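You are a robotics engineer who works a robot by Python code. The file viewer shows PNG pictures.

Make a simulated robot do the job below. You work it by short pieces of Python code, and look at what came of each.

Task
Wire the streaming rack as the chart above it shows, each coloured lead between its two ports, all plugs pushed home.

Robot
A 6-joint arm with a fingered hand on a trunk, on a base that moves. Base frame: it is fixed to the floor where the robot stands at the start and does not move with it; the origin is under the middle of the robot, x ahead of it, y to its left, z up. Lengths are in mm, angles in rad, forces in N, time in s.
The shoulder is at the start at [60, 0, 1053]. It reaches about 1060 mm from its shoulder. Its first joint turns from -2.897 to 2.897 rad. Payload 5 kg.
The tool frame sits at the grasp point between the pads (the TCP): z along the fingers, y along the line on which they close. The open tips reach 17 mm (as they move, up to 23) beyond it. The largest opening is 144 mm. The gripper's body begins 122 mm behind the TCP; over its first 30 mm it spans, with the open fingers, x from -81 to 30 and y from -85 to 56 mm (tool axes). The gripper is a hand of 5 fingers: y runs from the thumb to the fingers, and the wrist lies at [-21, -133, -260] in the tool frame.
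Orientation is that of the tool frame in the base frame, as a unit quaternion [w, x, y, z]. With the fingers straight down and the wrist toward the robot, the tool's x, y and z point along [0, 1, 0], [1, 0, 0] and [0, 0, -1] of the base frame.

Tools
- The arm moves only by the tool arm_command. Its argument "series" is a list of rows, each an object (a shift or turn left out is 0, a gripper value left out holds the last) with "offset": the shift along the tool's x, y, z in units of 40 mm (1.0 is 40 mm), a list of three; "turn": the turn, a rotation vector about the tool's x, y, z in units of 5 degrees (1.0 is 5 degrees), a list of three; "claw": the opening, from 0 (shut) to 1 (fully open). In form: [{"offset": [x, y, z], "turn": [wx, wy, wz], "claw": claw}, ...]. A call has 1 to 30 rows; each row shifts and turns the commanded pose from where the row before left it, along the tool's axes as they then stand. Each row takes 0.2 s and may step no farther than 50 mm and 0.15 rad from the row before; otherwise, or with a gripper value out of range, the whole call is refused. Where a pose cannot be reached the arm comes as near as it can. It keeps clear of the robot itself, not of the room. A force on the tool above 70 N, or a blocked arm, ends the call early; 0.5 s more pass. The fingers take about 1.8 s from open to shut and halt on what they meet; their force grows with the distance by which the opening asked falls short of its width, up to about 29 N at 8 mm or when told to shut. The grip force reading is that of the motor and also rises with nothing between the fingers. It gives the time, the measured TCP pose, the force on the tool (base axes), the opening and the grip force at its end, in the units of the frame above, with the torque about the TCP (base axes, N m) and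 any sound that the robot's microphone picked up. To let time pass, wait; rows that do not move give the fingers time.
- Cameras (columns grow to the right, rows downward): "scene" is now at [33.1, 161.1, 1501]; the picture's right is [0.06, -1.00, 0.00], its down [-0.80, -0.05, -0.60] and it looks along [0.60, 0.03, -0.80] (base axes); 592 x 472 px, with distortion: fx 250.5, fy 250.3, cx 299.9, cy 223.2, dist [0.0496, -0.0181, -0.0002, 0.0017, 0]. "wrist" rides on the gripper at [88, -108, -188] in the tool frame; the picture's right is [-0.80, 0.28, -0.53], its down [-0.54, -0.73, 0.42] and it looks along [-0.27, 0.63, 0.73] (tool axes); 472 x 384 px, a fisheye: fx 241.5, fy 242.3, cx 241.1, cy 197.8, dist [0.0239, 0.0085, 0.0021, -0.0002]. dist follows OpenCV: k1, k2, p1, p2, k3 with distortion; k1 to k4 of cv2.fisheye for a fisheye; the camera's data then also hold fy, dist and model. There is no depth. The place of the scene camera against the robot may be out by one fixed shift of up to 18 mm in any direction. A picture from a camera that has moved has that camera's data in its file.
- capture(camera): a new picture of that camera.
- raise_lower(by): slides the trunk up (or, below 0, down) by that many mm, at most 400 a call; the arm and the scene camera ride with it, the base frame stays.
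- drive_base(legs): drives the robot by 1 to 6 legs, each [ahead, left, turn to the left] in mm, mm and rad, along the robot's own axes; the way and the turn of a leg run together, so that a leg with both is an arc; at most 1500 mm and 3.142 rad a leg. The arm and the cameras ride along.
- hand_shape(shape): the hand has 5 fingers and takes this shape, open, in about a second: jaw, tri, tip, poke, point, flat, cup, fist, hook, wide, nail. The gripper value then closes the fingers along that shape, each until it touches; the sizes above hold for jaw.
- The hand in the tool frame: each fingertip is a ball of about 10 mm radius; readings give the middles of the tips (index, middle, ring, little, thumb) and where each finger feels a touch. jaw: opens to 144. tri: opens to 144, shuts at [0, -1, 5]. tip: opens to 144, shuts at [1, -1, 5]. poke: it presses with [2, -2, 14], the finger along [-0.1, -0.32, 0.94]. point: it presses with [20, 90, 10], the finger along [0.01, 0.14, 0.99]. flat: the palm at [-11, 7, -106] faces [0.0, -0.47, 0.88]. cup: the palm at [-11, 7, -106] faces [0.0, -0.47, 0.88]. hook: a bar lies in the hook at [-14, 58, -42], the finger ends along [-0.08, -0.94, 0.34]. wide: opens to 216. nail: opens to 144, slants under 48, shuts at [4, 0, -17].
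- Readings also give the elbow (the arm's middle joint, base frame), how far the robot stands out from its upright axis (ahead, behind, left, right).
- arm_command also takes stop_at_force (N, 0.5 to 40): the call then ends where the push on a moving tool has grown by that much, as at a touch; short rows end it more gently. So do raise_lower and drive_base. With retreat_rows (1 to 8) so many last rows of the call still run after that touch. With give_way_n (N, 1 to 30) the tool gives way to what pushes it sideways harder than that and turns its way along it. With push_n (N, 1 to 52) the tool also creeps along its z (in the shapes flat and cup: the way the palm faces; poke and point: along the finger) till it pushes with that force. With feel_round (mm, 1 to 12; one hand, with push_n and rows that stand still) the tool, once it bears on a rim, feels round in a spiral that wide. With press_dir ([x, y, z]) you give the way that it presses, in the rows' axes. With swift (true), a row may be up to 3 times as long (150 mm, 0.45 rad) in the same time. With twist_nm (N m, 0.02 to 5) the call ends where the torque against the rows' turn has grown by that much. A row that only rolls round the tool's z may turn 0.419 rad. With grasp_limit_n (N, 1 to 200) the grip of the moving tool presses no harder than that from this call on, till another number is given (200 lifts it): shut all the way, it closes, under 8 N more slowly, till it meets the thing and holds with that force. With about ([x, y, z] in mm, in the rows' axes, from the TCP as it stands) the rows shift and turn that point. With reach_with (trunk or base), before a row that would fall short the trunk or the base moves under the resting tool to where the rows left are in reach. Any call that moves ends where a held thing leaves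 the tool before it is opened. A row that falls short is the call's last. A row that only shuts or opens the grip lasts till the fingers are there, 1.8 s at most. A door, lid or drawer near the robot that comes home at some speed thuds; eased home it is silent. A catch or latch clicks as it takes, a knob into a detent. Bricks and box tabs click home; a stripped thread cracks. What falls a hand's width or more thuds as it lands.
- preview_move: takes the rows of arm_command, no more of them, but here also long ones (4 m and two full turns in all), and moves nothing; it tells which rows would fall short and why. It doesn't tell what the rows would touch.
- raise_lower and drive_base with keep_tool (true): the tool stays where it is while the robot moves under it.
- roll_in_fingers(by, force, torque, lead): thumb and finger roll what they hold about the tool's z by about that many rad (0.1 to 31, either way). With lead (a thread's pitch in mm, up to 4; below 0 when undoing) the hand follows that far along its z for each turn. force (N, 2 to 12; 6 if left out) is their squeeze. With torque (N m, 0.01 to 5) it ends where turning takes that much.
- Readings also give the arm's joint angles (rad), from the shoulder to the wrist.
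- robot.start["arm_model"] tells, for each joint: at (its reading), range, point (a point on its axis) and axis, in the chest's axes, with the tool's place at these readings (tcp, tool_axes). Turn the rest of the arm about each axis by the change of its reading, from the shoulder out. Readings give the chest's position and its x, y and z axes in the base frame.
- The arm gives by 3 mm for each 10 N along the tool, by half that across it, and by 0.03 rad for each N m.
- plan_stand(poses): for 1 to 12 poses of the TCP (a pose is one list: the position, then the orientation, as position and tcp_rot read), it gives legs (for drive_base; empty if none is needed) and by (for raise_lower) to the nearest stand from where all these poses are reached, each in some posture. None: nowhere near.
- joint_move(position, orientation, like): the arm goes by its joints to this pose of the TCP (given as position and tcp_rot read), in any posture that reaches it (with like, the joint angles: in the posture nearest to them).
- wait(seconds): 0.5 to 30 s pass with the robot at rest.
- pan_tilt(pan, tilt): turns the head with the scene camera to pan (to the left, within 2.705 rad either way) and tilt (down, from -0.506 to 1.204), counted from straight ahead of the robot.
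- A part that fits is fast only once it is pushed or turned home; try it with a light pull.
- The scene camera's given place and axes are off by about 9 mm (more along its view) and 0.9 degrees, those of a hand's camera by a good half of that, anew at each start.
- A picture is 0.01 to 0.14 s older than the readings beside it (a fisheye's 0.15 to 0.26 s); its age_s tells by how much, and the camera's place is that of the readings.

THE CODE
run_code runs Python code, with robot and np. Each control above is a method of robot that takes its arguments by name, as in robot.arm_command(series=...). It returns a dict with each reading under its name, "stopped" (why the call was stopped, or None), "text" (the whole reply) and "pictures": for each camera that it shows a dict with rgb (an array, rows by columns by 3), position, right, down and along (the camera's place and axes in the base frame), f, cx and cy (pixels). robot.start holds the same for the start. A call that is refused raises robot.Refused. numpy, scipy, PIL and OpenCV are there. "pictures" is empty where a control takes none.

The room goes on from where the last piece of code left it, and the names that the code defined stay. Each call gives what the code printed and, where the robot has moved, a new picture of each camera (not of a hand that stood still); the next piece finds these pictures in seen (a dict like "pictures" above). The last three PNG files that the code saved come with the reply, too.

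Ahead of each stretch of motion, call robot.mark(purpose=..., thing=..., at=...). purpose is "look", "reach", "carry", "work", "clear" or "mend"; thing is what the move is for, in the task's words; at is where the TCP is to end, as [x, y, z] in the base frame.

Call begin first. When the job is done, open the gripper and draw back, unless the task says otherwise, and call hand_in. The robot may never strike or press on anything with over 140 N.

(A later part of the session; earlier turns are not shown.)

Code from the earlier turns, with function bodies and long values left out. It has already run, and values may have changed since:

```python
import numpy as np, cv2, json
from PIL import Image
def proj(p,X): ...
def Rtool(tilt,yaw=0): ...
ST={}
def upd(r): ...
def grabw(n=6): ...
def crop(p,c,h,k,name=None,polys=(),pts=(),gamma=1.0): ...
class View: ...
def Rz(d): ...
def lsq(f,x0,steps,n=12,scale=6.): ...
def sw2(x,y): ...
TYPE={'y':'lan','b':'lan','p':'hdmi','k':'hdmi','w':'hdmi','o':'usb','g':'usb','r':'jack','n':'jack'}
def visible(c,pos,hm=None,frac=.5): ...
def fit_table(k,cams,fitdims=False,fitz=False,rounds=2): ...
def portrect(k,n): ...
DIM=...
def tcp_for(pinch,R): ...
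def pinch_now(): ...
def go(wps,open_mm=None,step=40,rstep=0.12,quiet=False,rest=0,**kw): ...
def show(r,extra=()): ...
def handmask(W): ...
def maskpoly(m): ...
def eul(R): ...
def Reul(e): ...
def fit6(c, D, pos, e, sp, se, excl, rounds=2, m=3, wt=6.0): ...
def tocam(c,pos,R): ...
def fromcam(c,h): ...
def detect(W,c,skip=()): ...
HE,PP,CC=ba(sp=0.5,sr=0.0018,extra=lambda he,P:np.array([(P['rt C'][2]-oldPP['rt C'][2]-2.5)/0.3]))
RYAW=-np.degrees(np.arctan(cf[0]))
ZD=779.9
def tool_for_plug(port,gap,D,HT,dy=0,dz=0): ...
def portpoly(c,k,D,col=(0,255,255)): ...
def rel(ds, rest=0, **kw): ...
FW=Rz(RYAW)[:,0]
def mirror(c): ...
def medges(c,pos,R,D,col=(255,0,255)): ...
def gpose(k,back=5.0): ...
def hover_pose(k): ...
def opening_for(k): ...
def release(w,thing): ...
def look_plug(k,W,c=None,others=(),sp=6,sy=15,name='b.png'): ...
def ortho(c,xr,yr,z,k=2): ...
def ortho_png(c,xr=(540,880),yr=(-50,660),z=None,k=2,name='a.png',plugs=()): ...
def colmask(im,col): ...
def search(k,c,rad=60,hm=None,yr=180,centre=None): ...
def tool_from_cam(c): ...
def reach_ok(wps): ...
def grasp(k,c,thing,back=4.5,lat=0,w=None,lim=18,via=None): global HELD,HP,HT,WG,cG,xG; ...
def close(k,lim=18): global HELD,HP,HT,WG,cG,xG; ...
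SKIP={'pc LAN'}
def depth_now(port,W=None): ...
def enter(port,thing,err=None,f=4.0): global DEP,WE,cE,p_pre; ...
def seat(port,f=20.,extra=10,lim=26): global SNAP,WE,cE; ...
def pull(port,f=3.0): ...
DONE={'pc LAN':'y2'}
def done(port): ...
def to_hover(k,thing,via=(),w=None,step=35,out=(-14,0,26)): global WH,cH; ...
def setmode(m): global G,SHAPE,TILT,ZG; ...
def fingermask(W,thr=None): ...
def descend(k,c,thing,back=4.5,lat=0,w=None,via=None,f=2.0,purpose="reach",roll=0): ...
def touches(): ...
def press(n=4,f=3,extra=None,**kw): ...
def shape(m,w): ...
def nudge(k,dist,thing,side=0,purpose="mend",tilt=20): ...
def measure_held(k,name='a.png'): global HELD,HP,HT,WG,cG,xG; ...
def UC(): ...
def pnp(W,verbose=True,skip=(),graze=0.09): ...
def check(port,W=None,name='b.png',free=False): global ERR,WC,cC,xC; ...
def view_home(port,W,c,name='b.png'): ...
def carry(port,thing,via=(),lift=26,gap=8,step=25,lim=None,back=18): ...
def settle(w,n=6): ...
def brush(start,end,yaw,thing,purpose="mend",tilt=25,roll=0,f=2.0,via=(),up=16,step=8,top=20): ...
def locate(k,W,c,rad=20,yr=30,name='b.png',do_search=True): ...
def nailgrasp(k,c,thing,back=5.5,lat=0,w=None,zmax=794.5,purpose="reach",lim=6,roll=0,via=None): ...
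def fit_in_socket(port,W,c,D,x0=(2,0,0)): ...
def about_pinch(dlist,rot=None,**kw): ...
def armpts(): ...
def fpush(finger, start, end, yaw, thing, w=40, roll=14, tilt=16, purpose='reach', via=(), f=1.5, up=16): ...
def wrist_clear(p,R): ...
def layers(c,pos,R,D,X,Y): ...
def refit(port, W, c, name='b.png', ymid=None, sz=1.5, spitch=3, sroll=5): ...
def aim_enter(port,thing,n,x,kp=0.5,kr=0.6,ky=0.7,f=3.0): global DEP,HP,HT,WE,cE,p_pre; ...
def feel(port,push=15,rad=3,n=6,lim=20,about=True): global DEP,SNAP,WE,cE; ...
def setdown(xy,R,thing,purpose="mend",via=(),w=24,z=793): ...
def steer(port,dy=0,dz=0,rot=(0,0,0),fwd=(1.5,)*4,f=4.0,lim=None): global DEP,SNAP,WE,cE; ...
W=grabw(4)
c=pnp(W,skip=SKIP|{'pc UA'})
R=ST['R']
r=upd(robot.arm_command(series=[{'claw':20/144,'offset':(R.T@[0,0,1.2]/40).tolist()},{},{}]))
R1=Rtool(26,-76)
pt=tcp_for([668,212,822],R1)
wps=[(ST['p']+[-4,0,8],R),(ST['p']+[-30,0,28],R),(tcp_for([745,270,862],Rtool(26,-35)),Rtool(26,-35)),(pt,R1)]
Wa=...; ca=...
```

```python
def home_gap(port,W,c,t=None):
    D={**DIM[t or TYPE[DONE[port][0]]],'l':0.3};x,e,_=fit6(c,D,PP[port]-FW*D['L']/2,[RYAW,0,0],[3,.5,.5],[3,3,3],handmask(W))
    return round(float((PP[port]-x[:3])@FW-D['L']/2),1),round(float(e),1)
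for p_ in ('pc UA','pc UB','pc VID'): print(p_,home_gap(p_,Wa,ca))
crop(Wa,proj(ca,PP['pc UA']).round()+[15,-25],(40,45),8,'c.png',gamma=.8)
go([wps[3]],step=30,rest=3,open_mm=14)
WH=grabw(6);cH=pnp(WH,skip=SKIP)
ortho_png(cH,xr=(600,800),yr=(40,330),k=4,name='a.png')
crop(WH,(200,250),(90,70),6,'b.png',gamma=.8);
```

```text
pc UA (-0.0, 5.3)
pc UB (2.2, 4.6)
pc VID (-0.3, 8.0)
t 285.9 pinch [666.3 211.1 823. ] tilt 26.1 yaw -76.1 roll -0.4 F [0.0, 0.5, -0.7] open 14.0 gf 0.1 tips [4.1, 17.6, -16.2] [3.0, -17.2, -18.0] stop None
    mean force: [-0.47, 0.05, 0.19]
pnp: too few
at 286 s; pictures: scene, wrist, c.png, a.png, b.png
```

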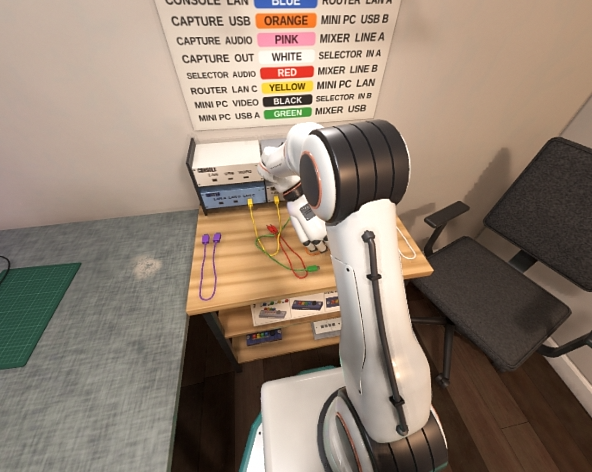

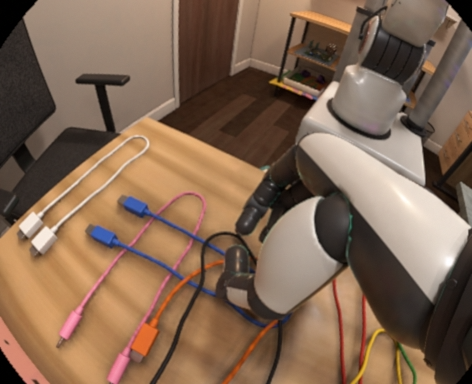

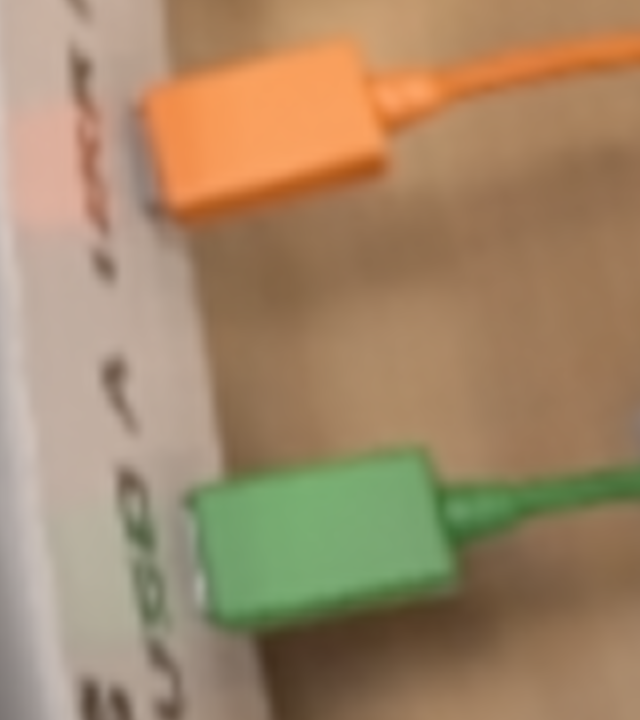

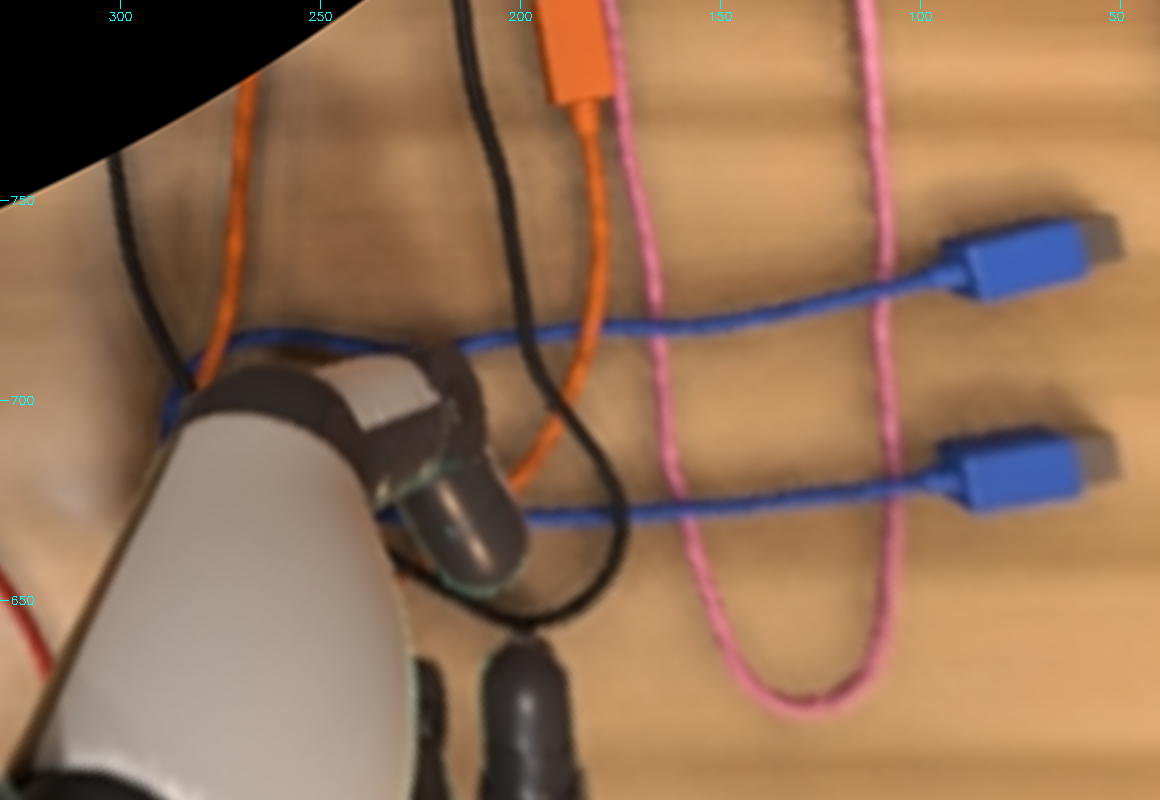

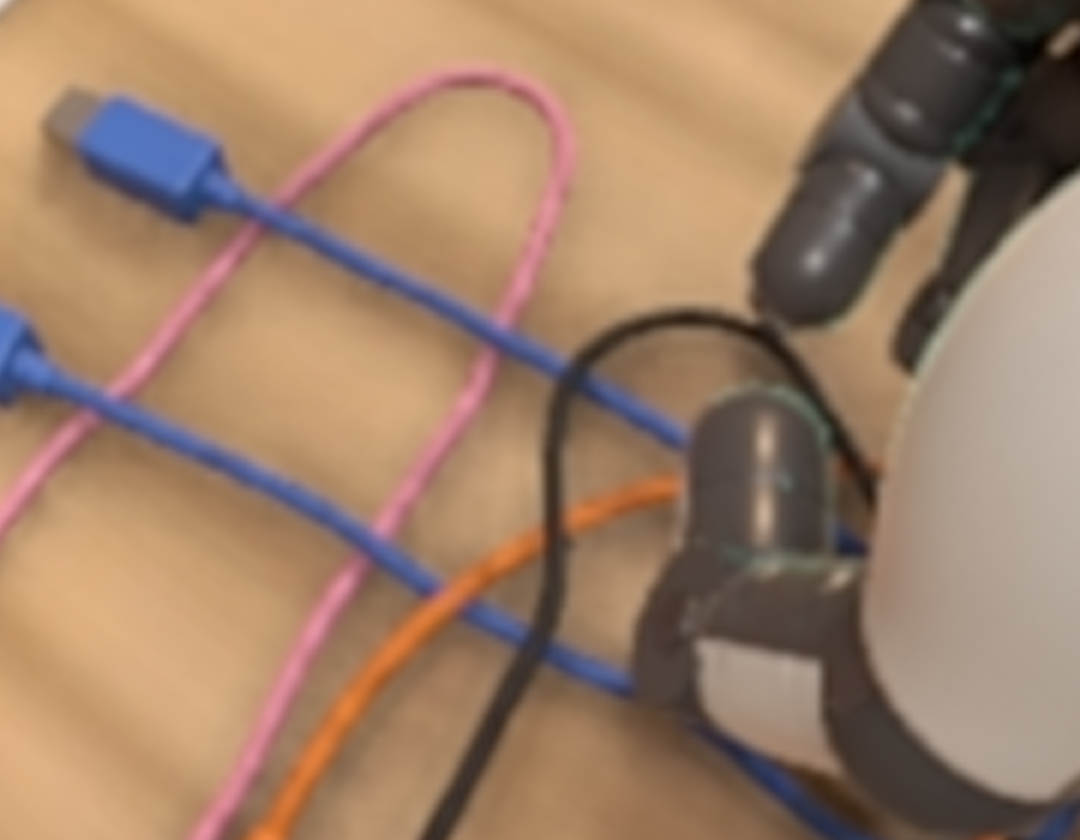

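```python
R2=Rtool(24,-88);pt=tcp_for([671,188.5,806],R2);print(wrist_clear(pt,R2))
if reach_ok([(pt,R2),(pt-[0,0,15],R2)]):
    robot.mark(purpose="reach", thing='blue lead (cord)', at=(pt-[0,0,14]).round().tolist())
    go([(pt,R2)],step=16,rest=3,open_mm=7)
    WH=grabw(6);cH=pnp(WH,skip=SKIP);pt_,Rt_=tool_from_cam(cH);t=WH['tips']
    o=ortho_png(cH,xr=(630,730),yr=(140,250),z=ZD+6,k=9,name=None)
    for a in (t[0],t[4]):
        q=pt_+Rt_@a;print(q.round(1));cv2.circle(o,(int((250-q[1])*9),int((730-q[0])*9)),int(8.5*9),(0,255,0),1)
    Image.fromarray(o).save('a.png');crop(WH,UC(),(45,40),10,'b.png',gamma=.7)
```

```text
83
ik err 0.0 margins [2.73 1.44 0.9  1.84 0.85 0.25] end [-0.06  0.62  0.    1.59 -0.97  1.99  2.76]
t 287.3 pinch [670.3 190.8 808.5] tilt 23.8 yaw -88.2 roll 0.4 F [-0.8, 0.4, -0.2] open 6.4 gf 0.0 tips [5.5, 13.9, -15.9] [4.0, -13.9, -18.3] stop None
    mean force: [-0.14, -0.15, -0.08]
pnp: too few
[657.8 187.9 808.2]
[685.5 191.1 809.6]
at 287 s; pictures: scene, wrist, a.png, b.png
```

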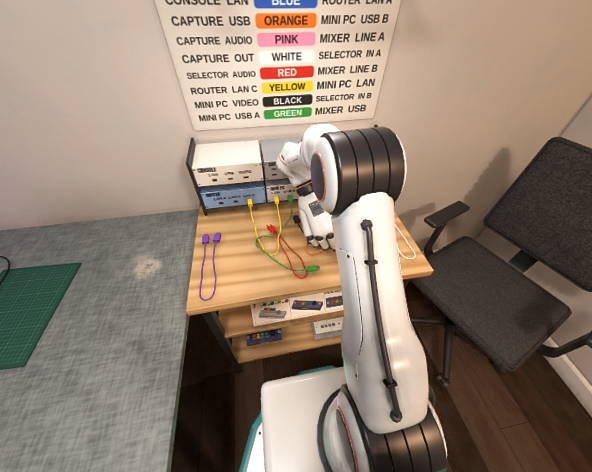

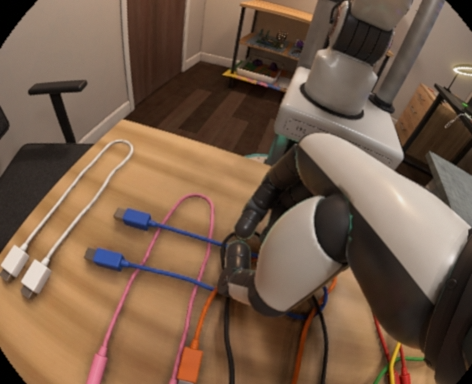

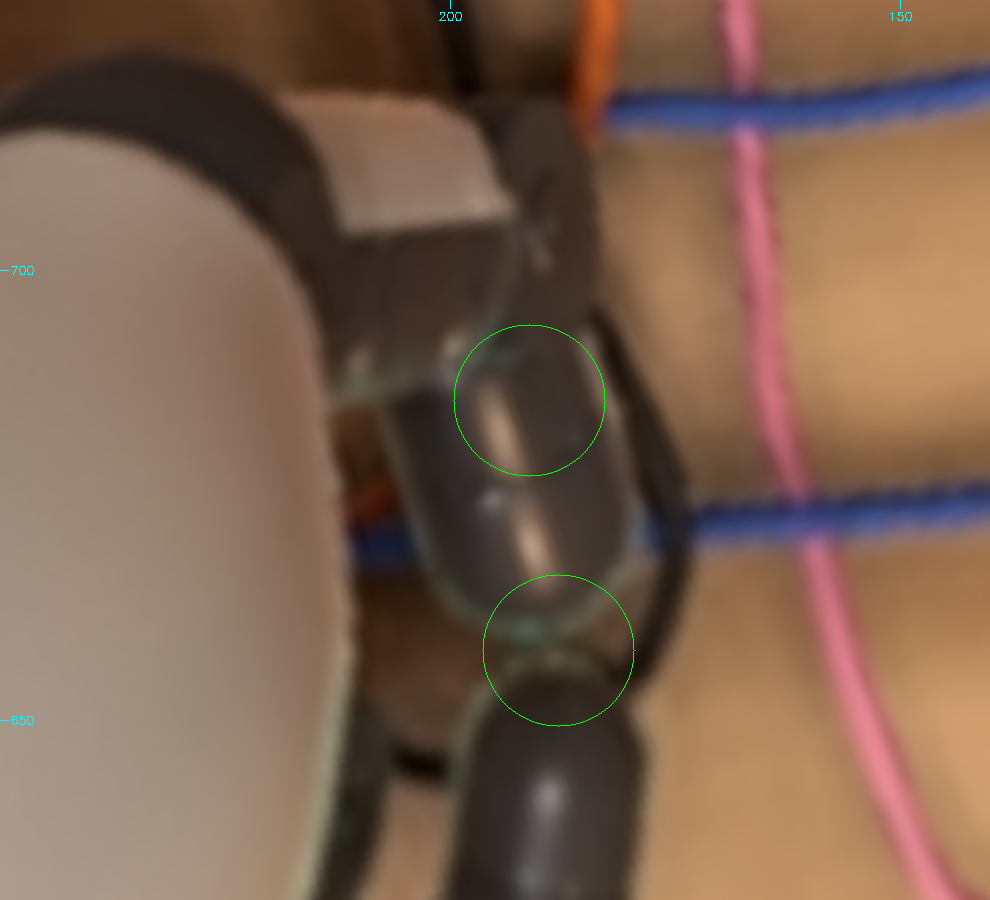

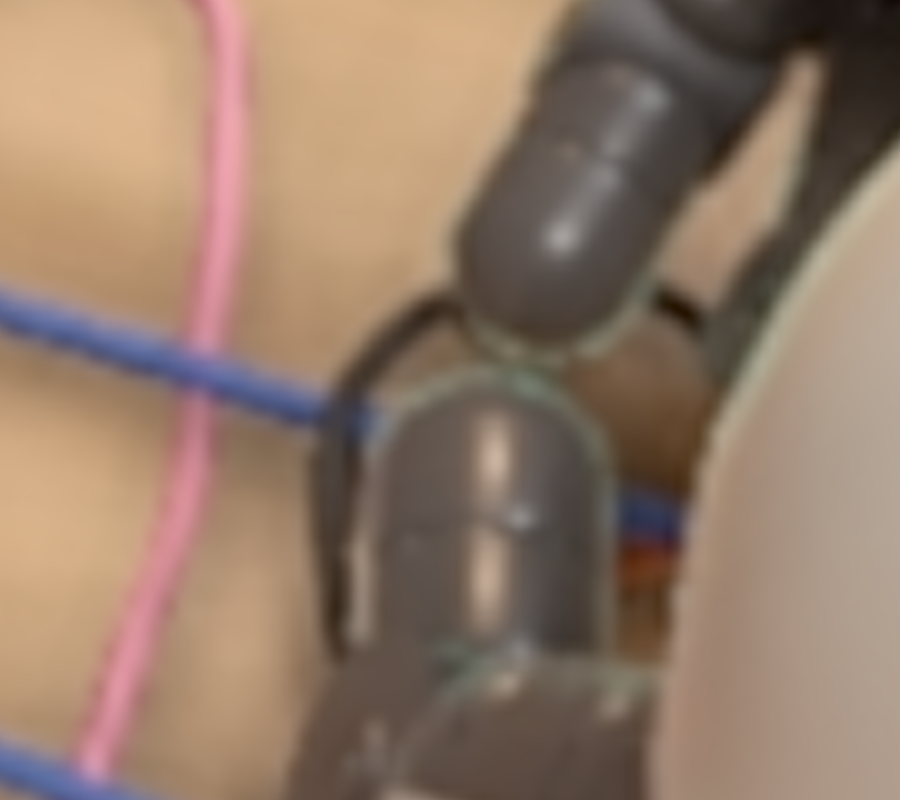

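```python
r=rel([[-1.5,-1.5,-4],[0,0,-4],[0,0,-3.5],[0,0,-2.5],[0,0,-2],[0,0,-2],[0,0,-2]],stop_at_force=2.5);touches()
r=press(3,f=3.5);touches()
W=grabw(4);crop(W,UC(),(45,40),10,'b.png',gamma=.7);
```

```text
t 289.0 pinch [670.9 187.3 793.1] tilt 23.9 yaw -88.2 roll 0.3 F [1.0, 0.7, 2.6] open 6.5 gf 0.0 tips [5.0, 13.8, -15.1] [2.8, -15.1, -17.4] stop stopped in row 6: the force on the tool changed by as much as was asked; the commanded pose now lies on the row's line, as far along as the tool got
    stopped in row 6: the force on the tool changed by as much as was asked; the commanded pose now lies on the row's line, as far along as the tool got
t 290.1 pinch [669.7 187.6 792.9] tilt 23.9 yaw -88.2 roll 0.3 F [1.0, 0.0, 3.3] open 8.4 gf 0.1 tips [5.2, 14.0, -15.6] [2.8, -15.1, -17.4] stop None
    mean force: [0.77, 0.38, 2.61]
    torque: [0.02, -0.04, 0.03]
at 290 s; pictures: scene, wrist, b.png
```

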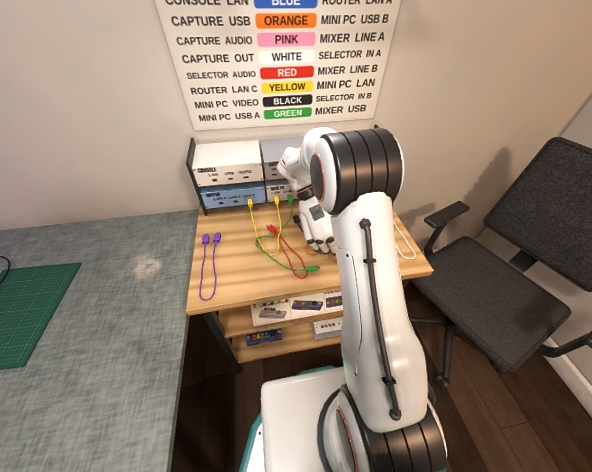

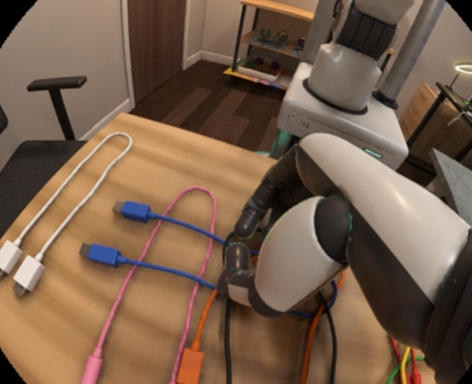

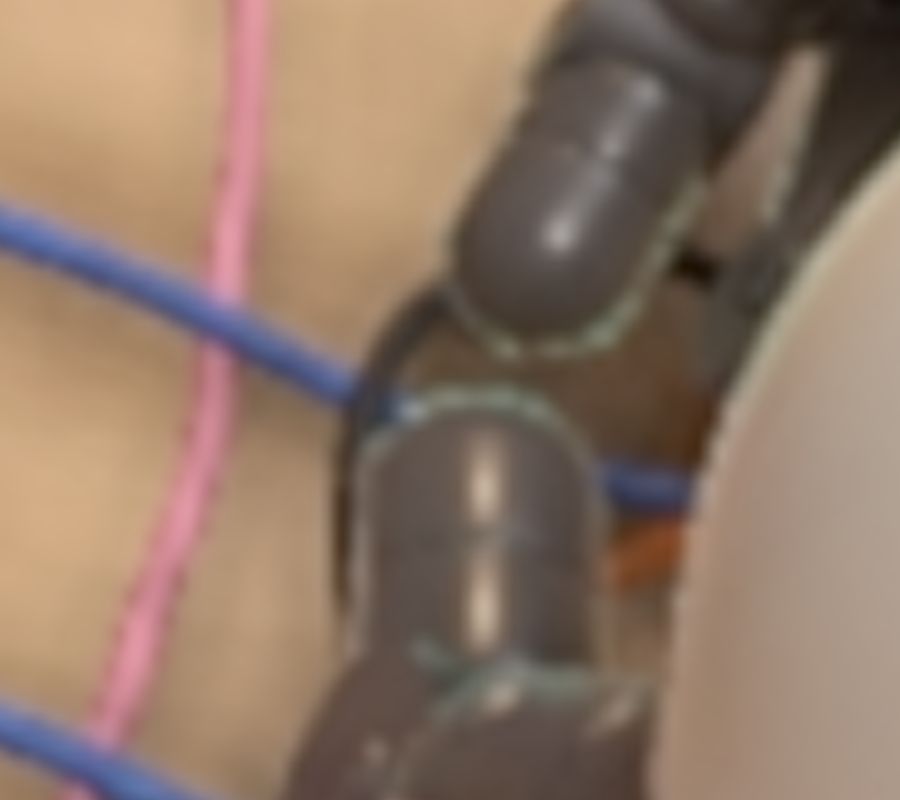

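```python
r=press(5,f=3.5,extra={'claw':0.0},grasp_limit_n=6);touches()
W1=grabw(3)
robot.mark(purpose="carry", thing='blue lead (cord), out from under the black one', at=(ST['p']+[0,10,18]).round().tolist())
r=rel([[0,2,6],[0,4,7],[0,4,5]],rest=3);touches()
W=grabw(4);Image.fromarray(np.hstack([crop(W1,UC(),(45,40),8,gamma=.7),crop(W,UC(),(45,40),8,gamma=.7)])).save('b.png')
```

```text
t 291.6 pinch [669.3 187.4 791.5] tilt 23.9 yaw -88.2 roll 0.3 F [0.5, 0.4, 3.6] open 0.0 gf 6.7 tips [5.7, 6.3, -15.4] [3.4, -10.9, -16.6] stop None
    mean force: [0.66, 0.86, 2.87]
    torque: [0.01, -0.05, 0.04]
    touch: [-, -, -, -, [-1.3, -4.7, -6.1]]
   thumb [673.6 186.9 779.5]
t 293.1 pinch [669.1 199.6 809.1] tilt 23.8 yaw -88.2 roll 0.5 F [-0.3, 0.2, -0.3] open 0.0 gf 2.7 tips [5.0, 7.0, -14.7] [3.4, -10.9, -16.6] stop None
    mean force: [-0.17, 0.07, 0.26]
at 293 s; pictures: scene, wrist, b.png
```

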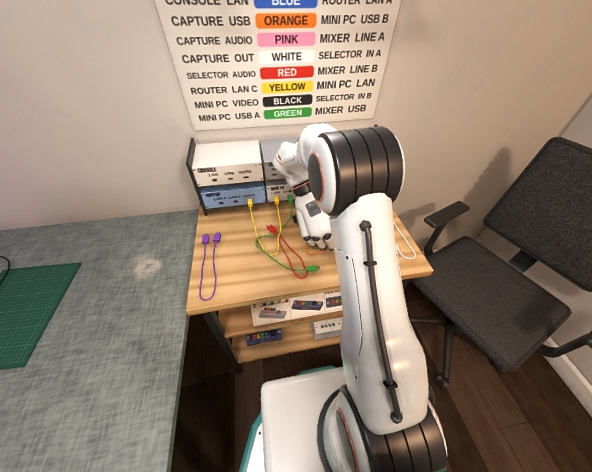

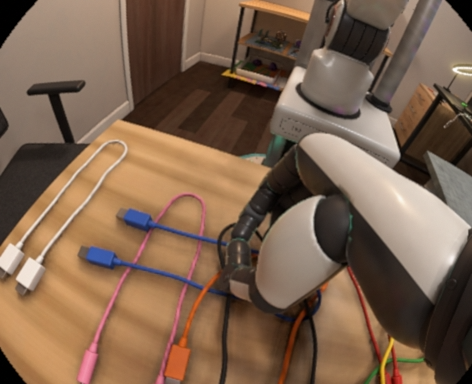

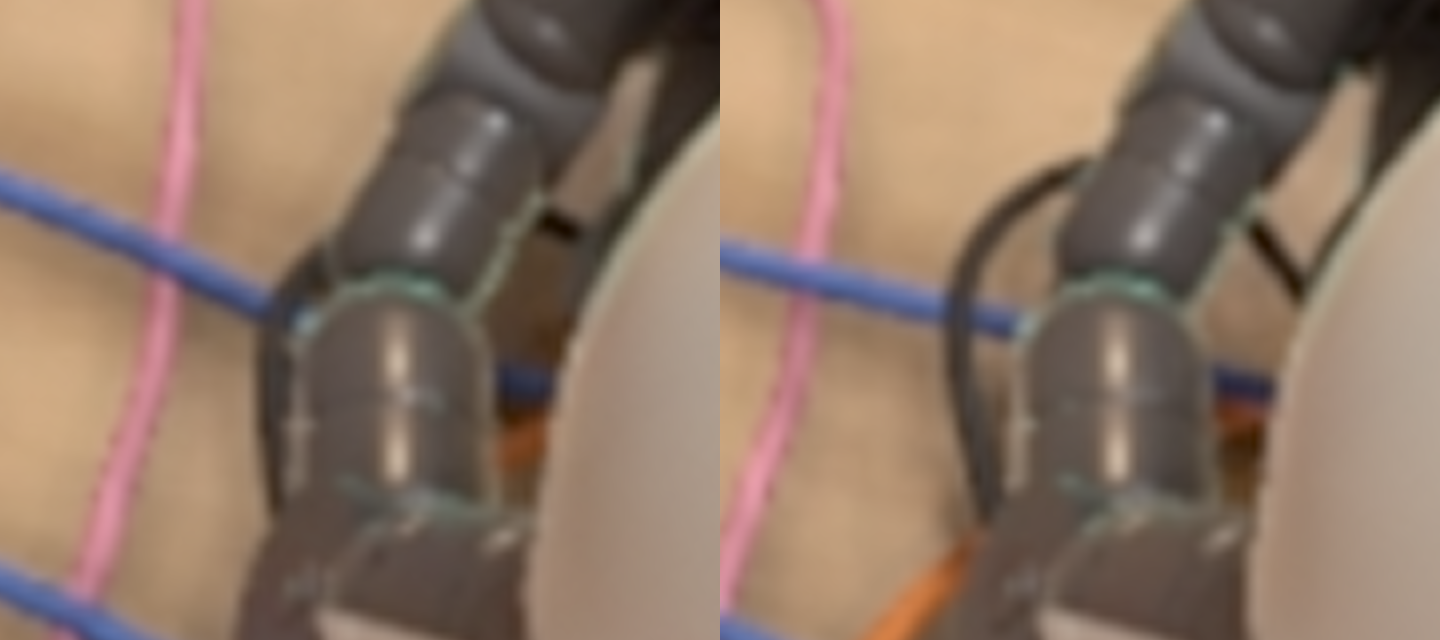

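```python
R=ST['R'].copy();pt=tcp_for([668,240,868],R)
robot.mark(purpose="carry", thing='blue lead (cord), out from under the black one', at=pt.round().tolist())
if reach_ok([(pt,R)]):
    go([(pt,R)],step=12,rest=3);touches()
    W=grabw(4);crop(W,(200,265),(140,110),4,'b.png',gamma=.8)
```

```text
ik err 0.0 margins [2.72 1.48 1.   1.79 0.6  0.3 ] end [-0.14  0.54  0.    1.52 -1.07  2.26  2.62]
t 295.2 pinch [669.5 239.5 869.6] tilt 23.8 yaw -88.2 roll 0.5 F [-0.9, -0.7, -0.1] open 0.0 gf 3.3 tips [5.0, 7.0, -14.7] [3.4, -10.9, -16.6] stop None
    mean force: [-0.15, -0.09, 0.06]
at 295 s; pictures: scene, wrist, b.png
```

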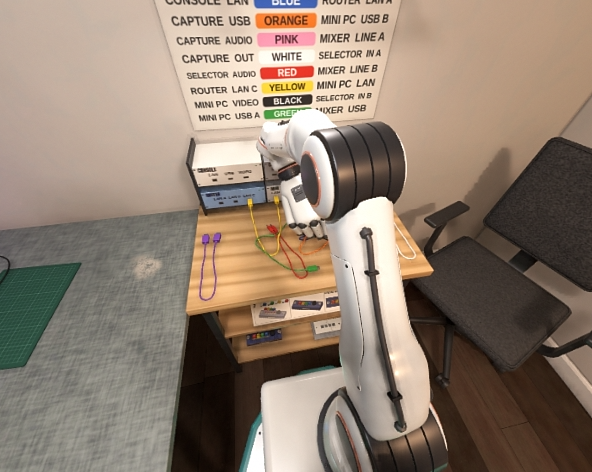

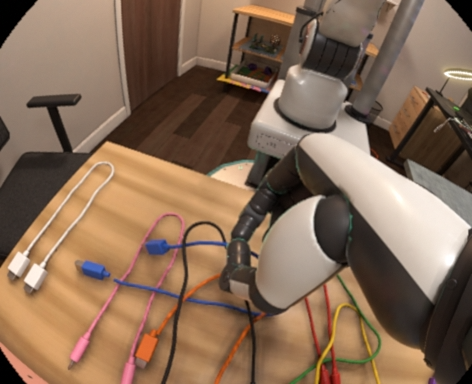

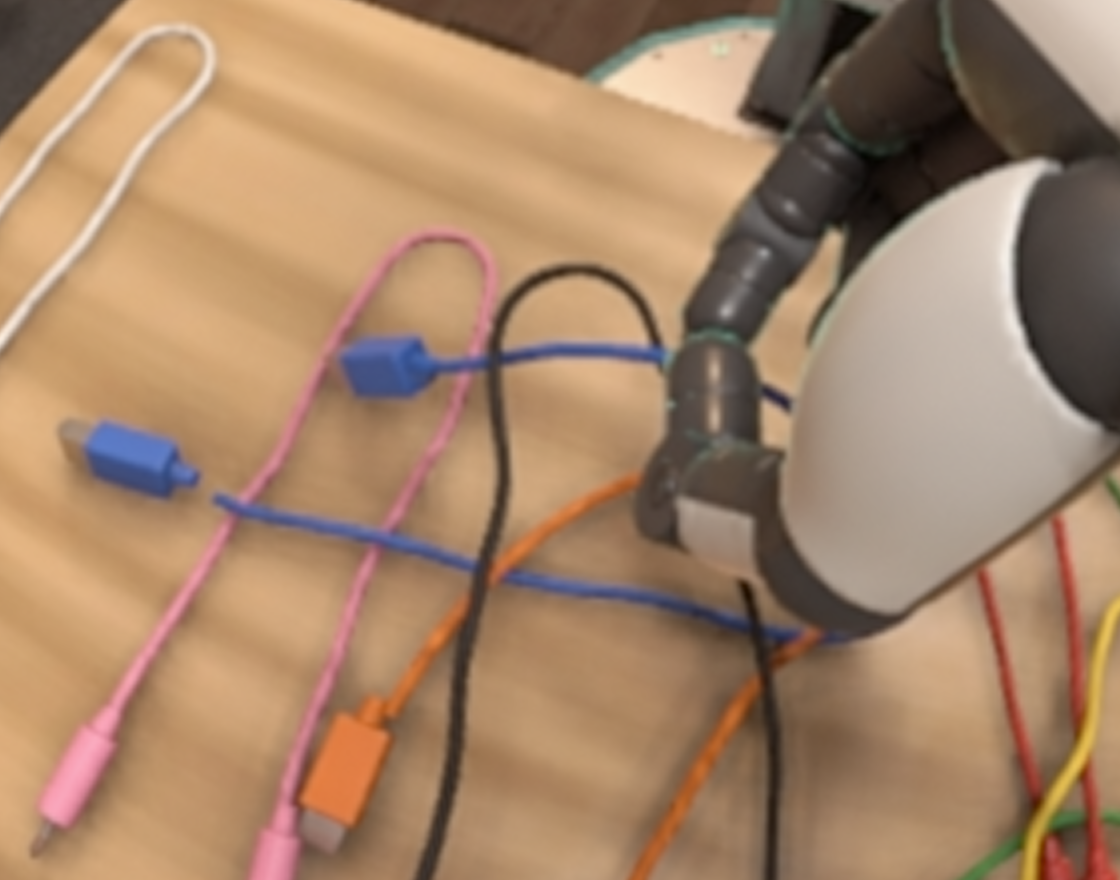

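```python
W=grabw(10);crop(W,(115,275),(45,28),14,'a.png',gamma=.8)
c=pnp(W,skip=SKIP);ortho_png(c,xr=(600,850),yr=(20,460),k=3,name='b.png')
print(ST['r']['text'])
```

```text
pnp: too few
time: 295.2
position: [669.2, 235.2, 852.6]
tcp_rot: [0.147, 0.703, -0.68, 0.145]
contact_force: [-0.9, -0.7, -0.1]
mean force: [-0.15, -0.09, 0.06]
torque: [0.02, 0.0, -0.03]
opening: 0.0
grasp_force: 3.3
shape: nail
fingertips: [[5.0, 7.0, -14.7], [-12.1, -5.1, -76.0], [-34.9, -8.6, -87.8], [-52.0, -10.2, -95.8], [3.4, -10.9, -16.6]]
joint angles: [-0.145, 0.534, 0.0, 1.522, -1.075, 2.26, 2.62]
elbow: [420.7, 307.0, 1236.4]
joints allow a turn about the tool's z of: [0.349, -3.142]
trunk travel left (down, up): [-362.0, 228.0]
robot x, y, heading: [150.0, 273.3, 0.008]
stands out: [712.0, 319.0, 319.0, 319.0]
chest position: [150.8, 276.1, 953.1]
chest axes: [[1.0, 0.0044, -0.0012], [-0.0044, 1.0, -0.0006], [0.0012, 0.0006, 1.0]]
head pan, tilt: [-0.178, 0.798]
at 295 s; pictures: a.png, b.png
```

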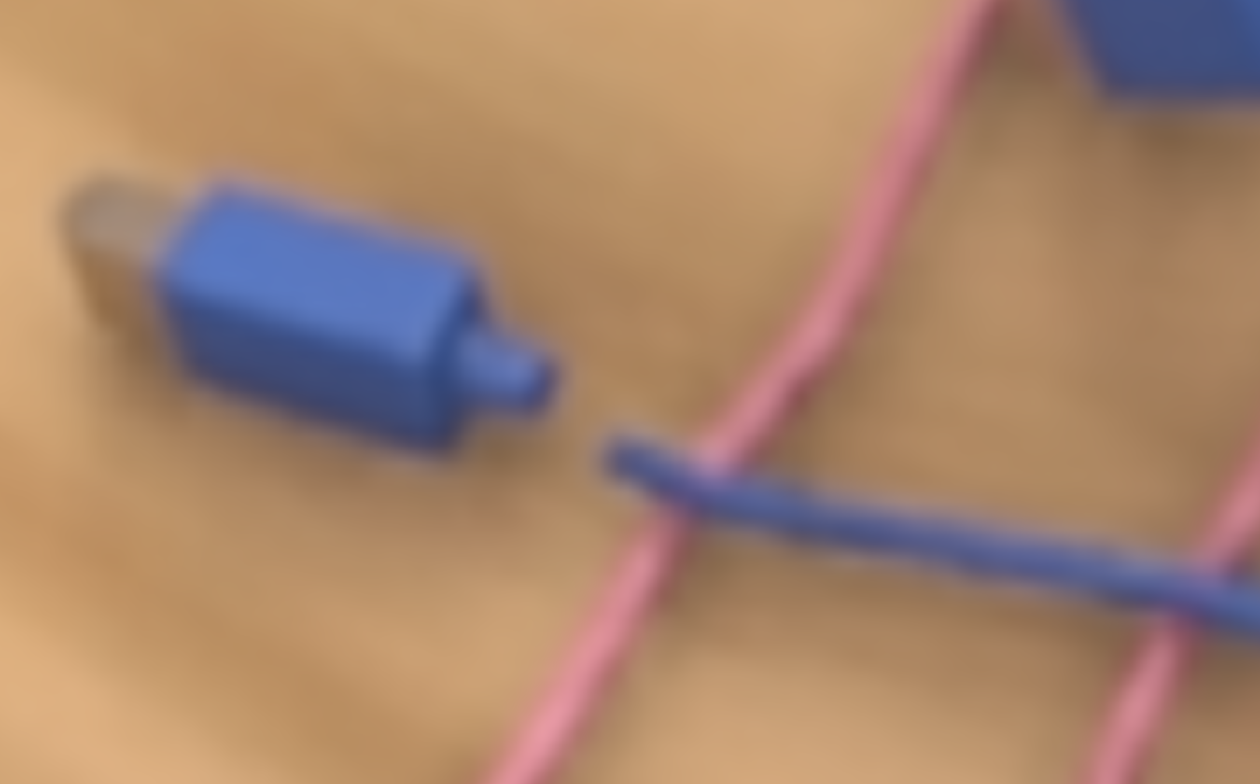

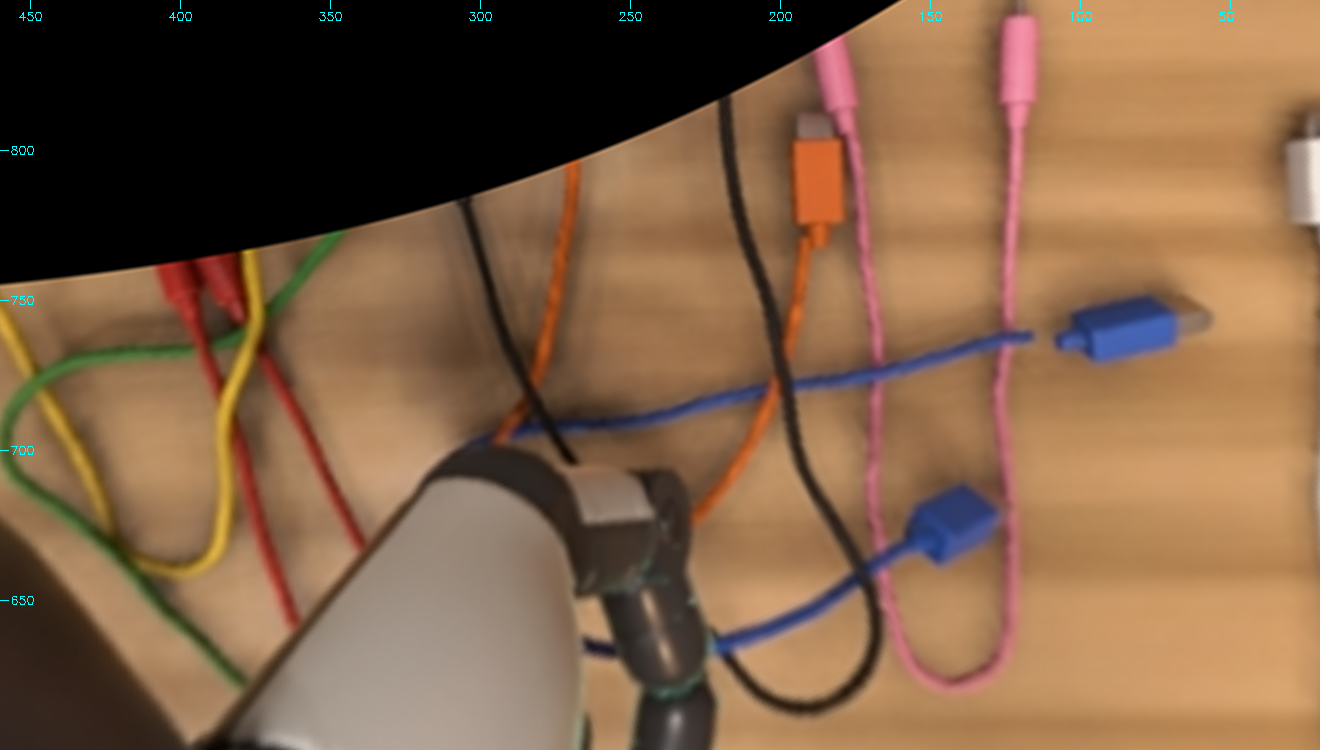

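```python
pt=tcp_for([668,292,880],R)
robot.mark(purpose="carry", thing='blue lead (cord), out from under the black one', at=pt.round().tolist())
if reach_ok([(pt,R)]):
    go([(pt,R)],step=12,rest=3);touches()
    W=grabw(6);crop(W,(200,265),(140,110),4,'b.png',gamma=.8)
```

```text
ik err 0.0 margins [2.63 1.51 1.1  1.78 0.51 0.38] end [-0.23  0.55  0.    1.47 -1.08  2.36  2.62]
t 297.3 pinch [666.3 291.9 878.5] tilt 23.9 yaw -88.0 roll 0.3 F [0.8, 0.0, -0.5] open 0.0 gf 3.3 tips [5.0, 7.0, -14.7] [3.4, -10.9, -16.6] stop None
    mean force: [0.14, -0.21, -0.45]
at 297 s; pictures: scene, wrist, b.png
```

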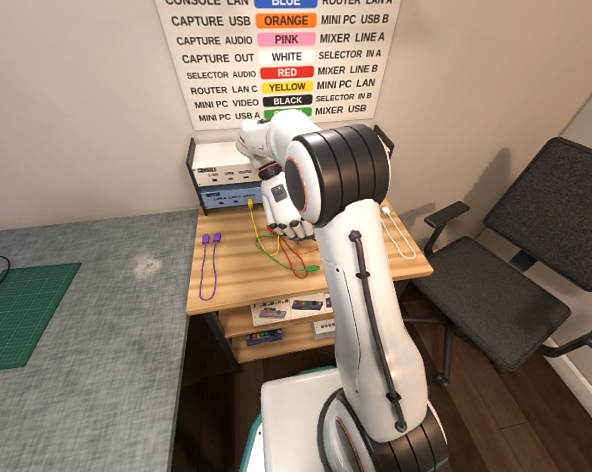

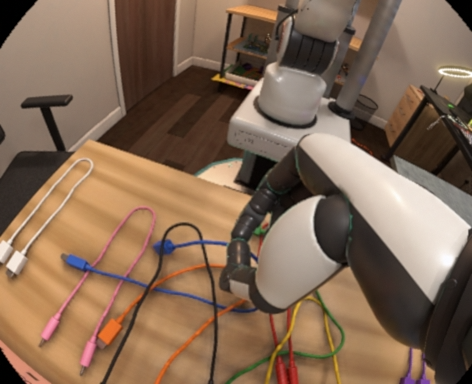

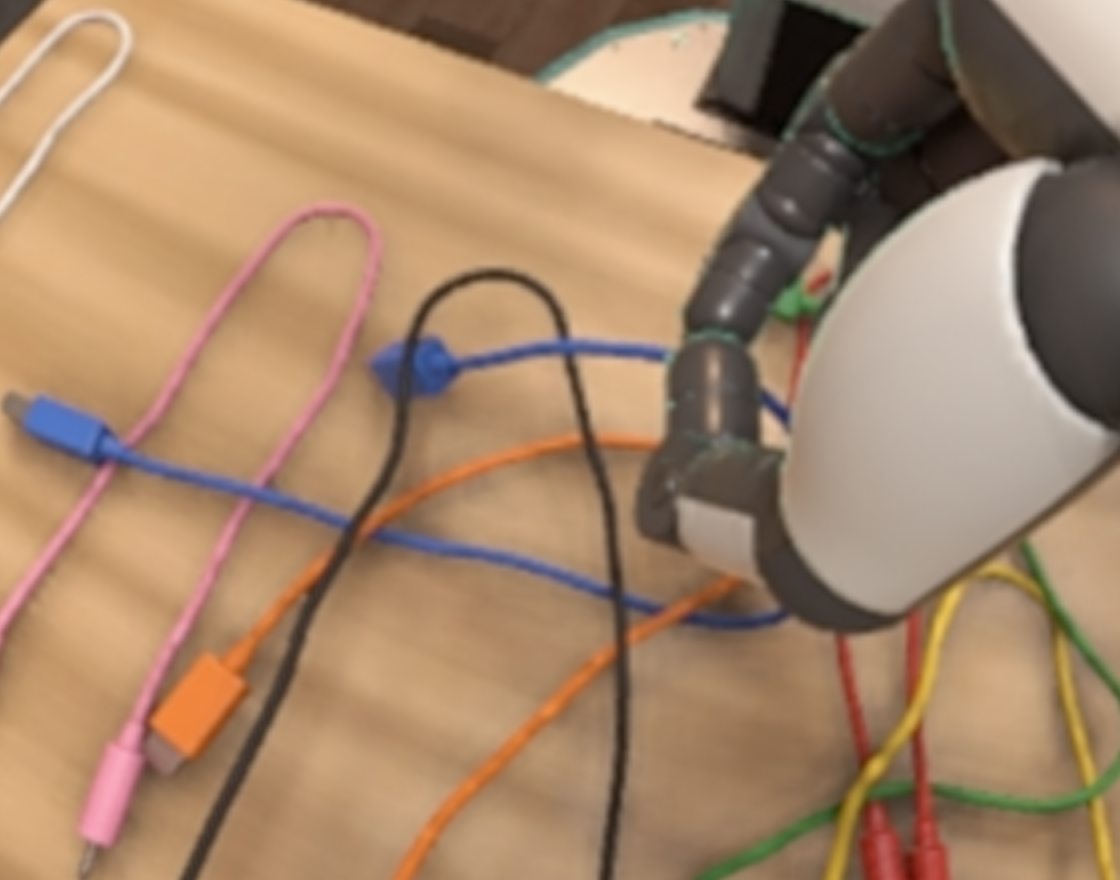

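```python
R3=Rtool(24,-80);wps=[(tcp_for([655,322,888],R),R),(tcp_for([608,312,893],R3),R3)]
robot.mark(purpose="carry", thing='blue lead (cord), to the free front strip', at=wps[-1][0].round().tolist())
if reach_ok(wps):
    go(wps,step=13,rest=3);touches()
    W=grabw(6);crop(W,(200,265),(140,110),4,'b.png',gamma=.8)
```

```text
ik err 0.0 margins [2.53 1.53 0.84 1.79 0.5  0.31] end [-0.33  0.36  0.    1.72 -1.02  2.23  2.69]
t 299.6 pinch [607.  310.9 891.4] tilt 23.9 yaw -80.1 roll -0.2 F [1.0, 0.1, -0.1] open 0.0 gf 2.8 tips [5.0, 7.0, -14.7] [3.4, -10.9, -16.6] stop None
    mean force: [0.08, -0.26, -0.44]
at 300 s; pictures: scene, wrist, b.png
```

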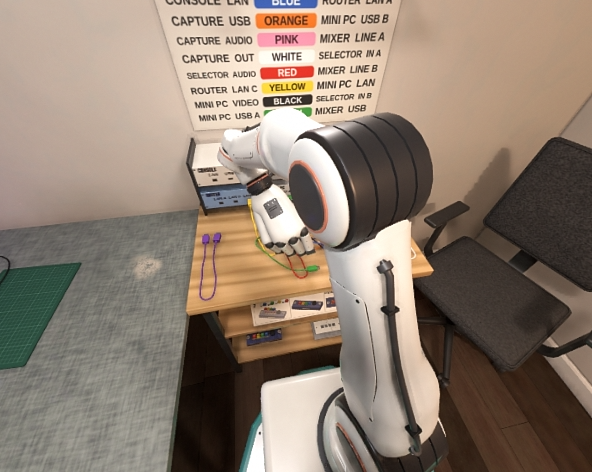

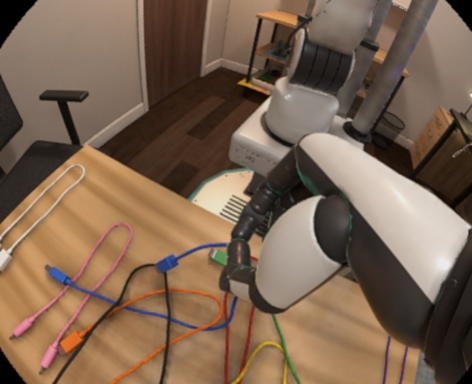

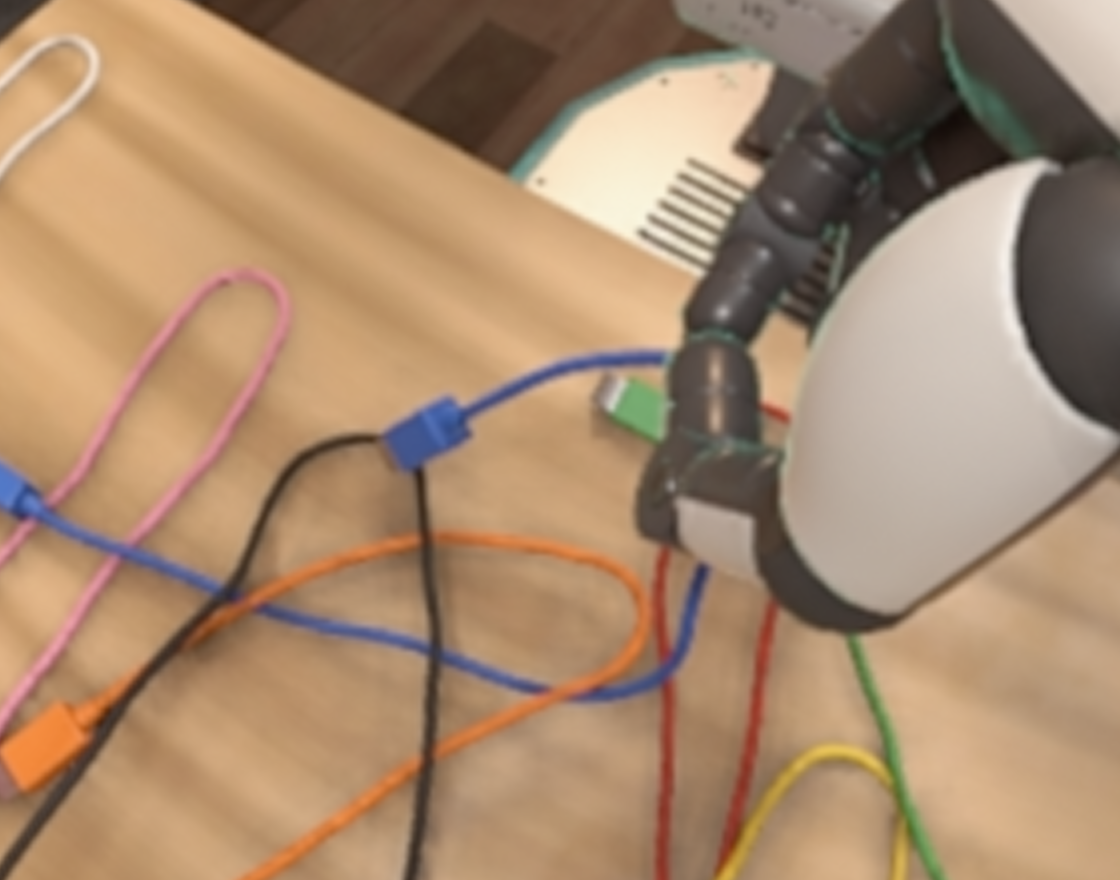

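```python
c=pnp(W,skip=SKIP);ortho_png(c,xr=(530,820),yr=(20,460),k=3,name='a.png')
crop(W,(168,262),(30,24),16,'b.png',gamma=.8);print(c['position'])
```

```text
pnp: too few
[ 716.08865605  327.87303286 1086.97670058]
at 300 s; pictures: a.png, b.png
```

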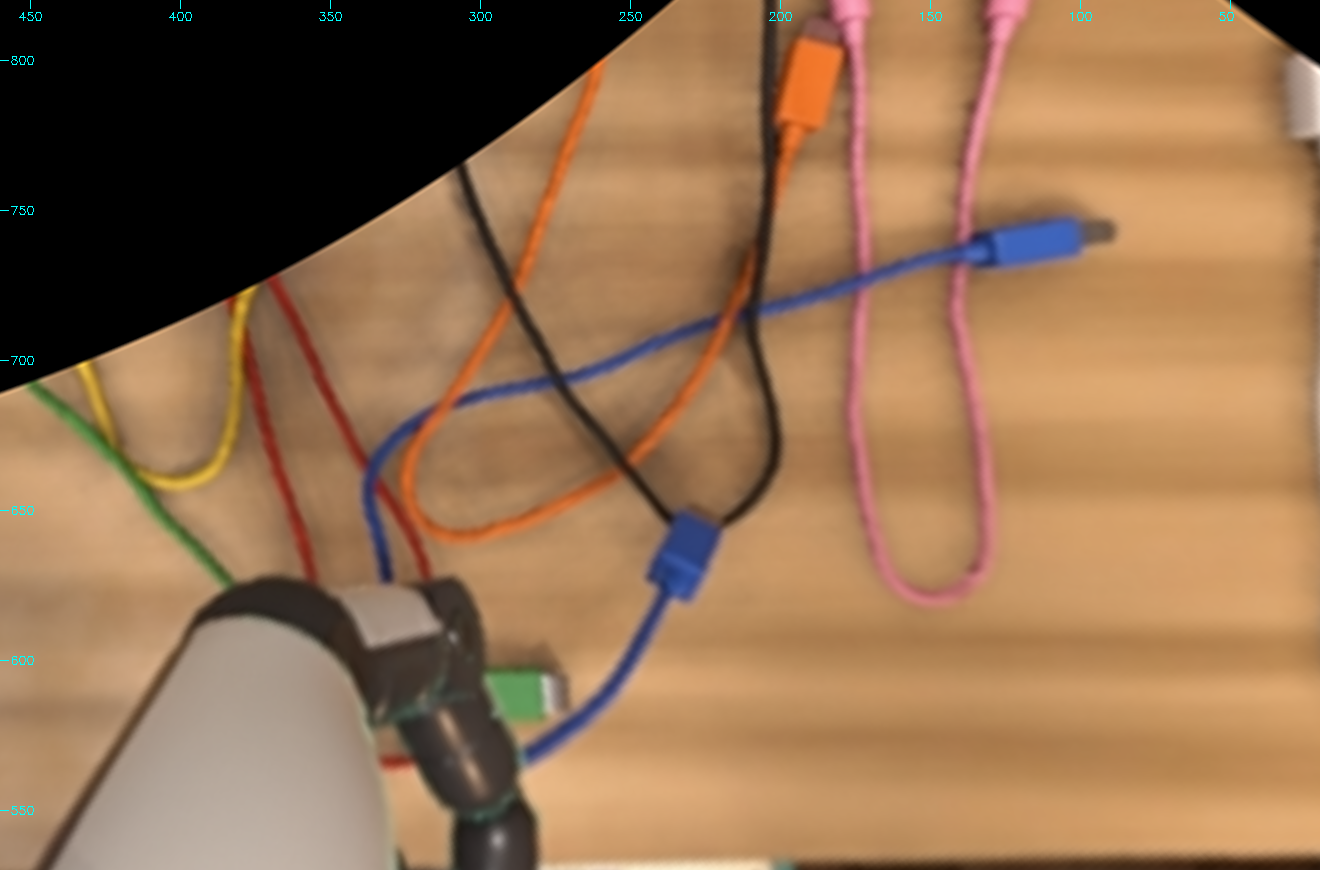

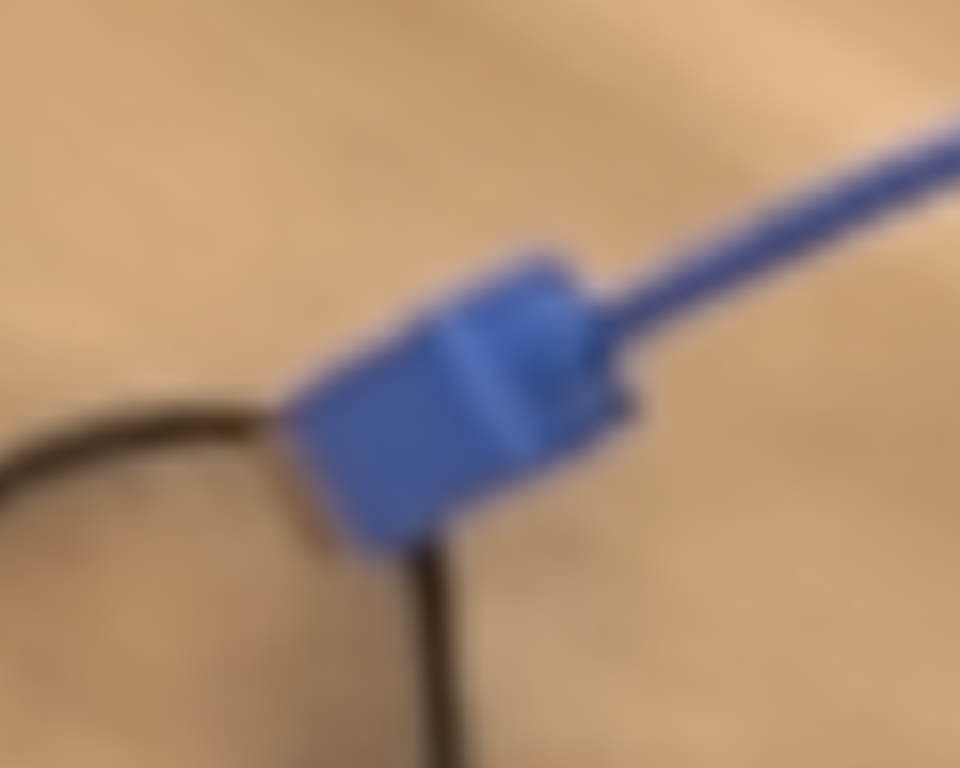

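```python
R4=Rtool(24,-76);wps=[(tcp_for([570,270,886],R4),R4),(tcp_for([563,282,850],R4),R4),(tcp_for([560,318,812],R4),R4)]
robot.mark(purpose="carry", thing='blue lead (cord), to the free front strip', at=wps[-1][0].round().tolist())
if reach_ok(wps):
    go(wps,step=13,rest=3);touches()
    W=grabw(6);c=pnp(W,skip=SKIP);ortho_png(c,xr=(530,820),yr=(20,460),k=3,name='a.png');crop(W,(170,255),(110,85),5,'b.png',gamma=.8)
```

```text
ik err 0.0 margins [2.46 1.71 0.6  1.85 0.71 0.08] end [-0.4   0.35  0.    1.96 -0.83  1.89  2.93]
t 302.9 pinch [560.5 317.6 812.6] tilt 24.1 yaw -76.3 roll 0.0 F [0.1, 0.4, -0.1] open 0.0 gf 3.0 tips [5.0, 7.0, -14.7] [3.4, -10.9, -16.6] stop None
    mean force: [-0.23, -0.04, -0.16]
pnp: too few
at 303 s; pictures: scene, wrist, a.png, b.png
```

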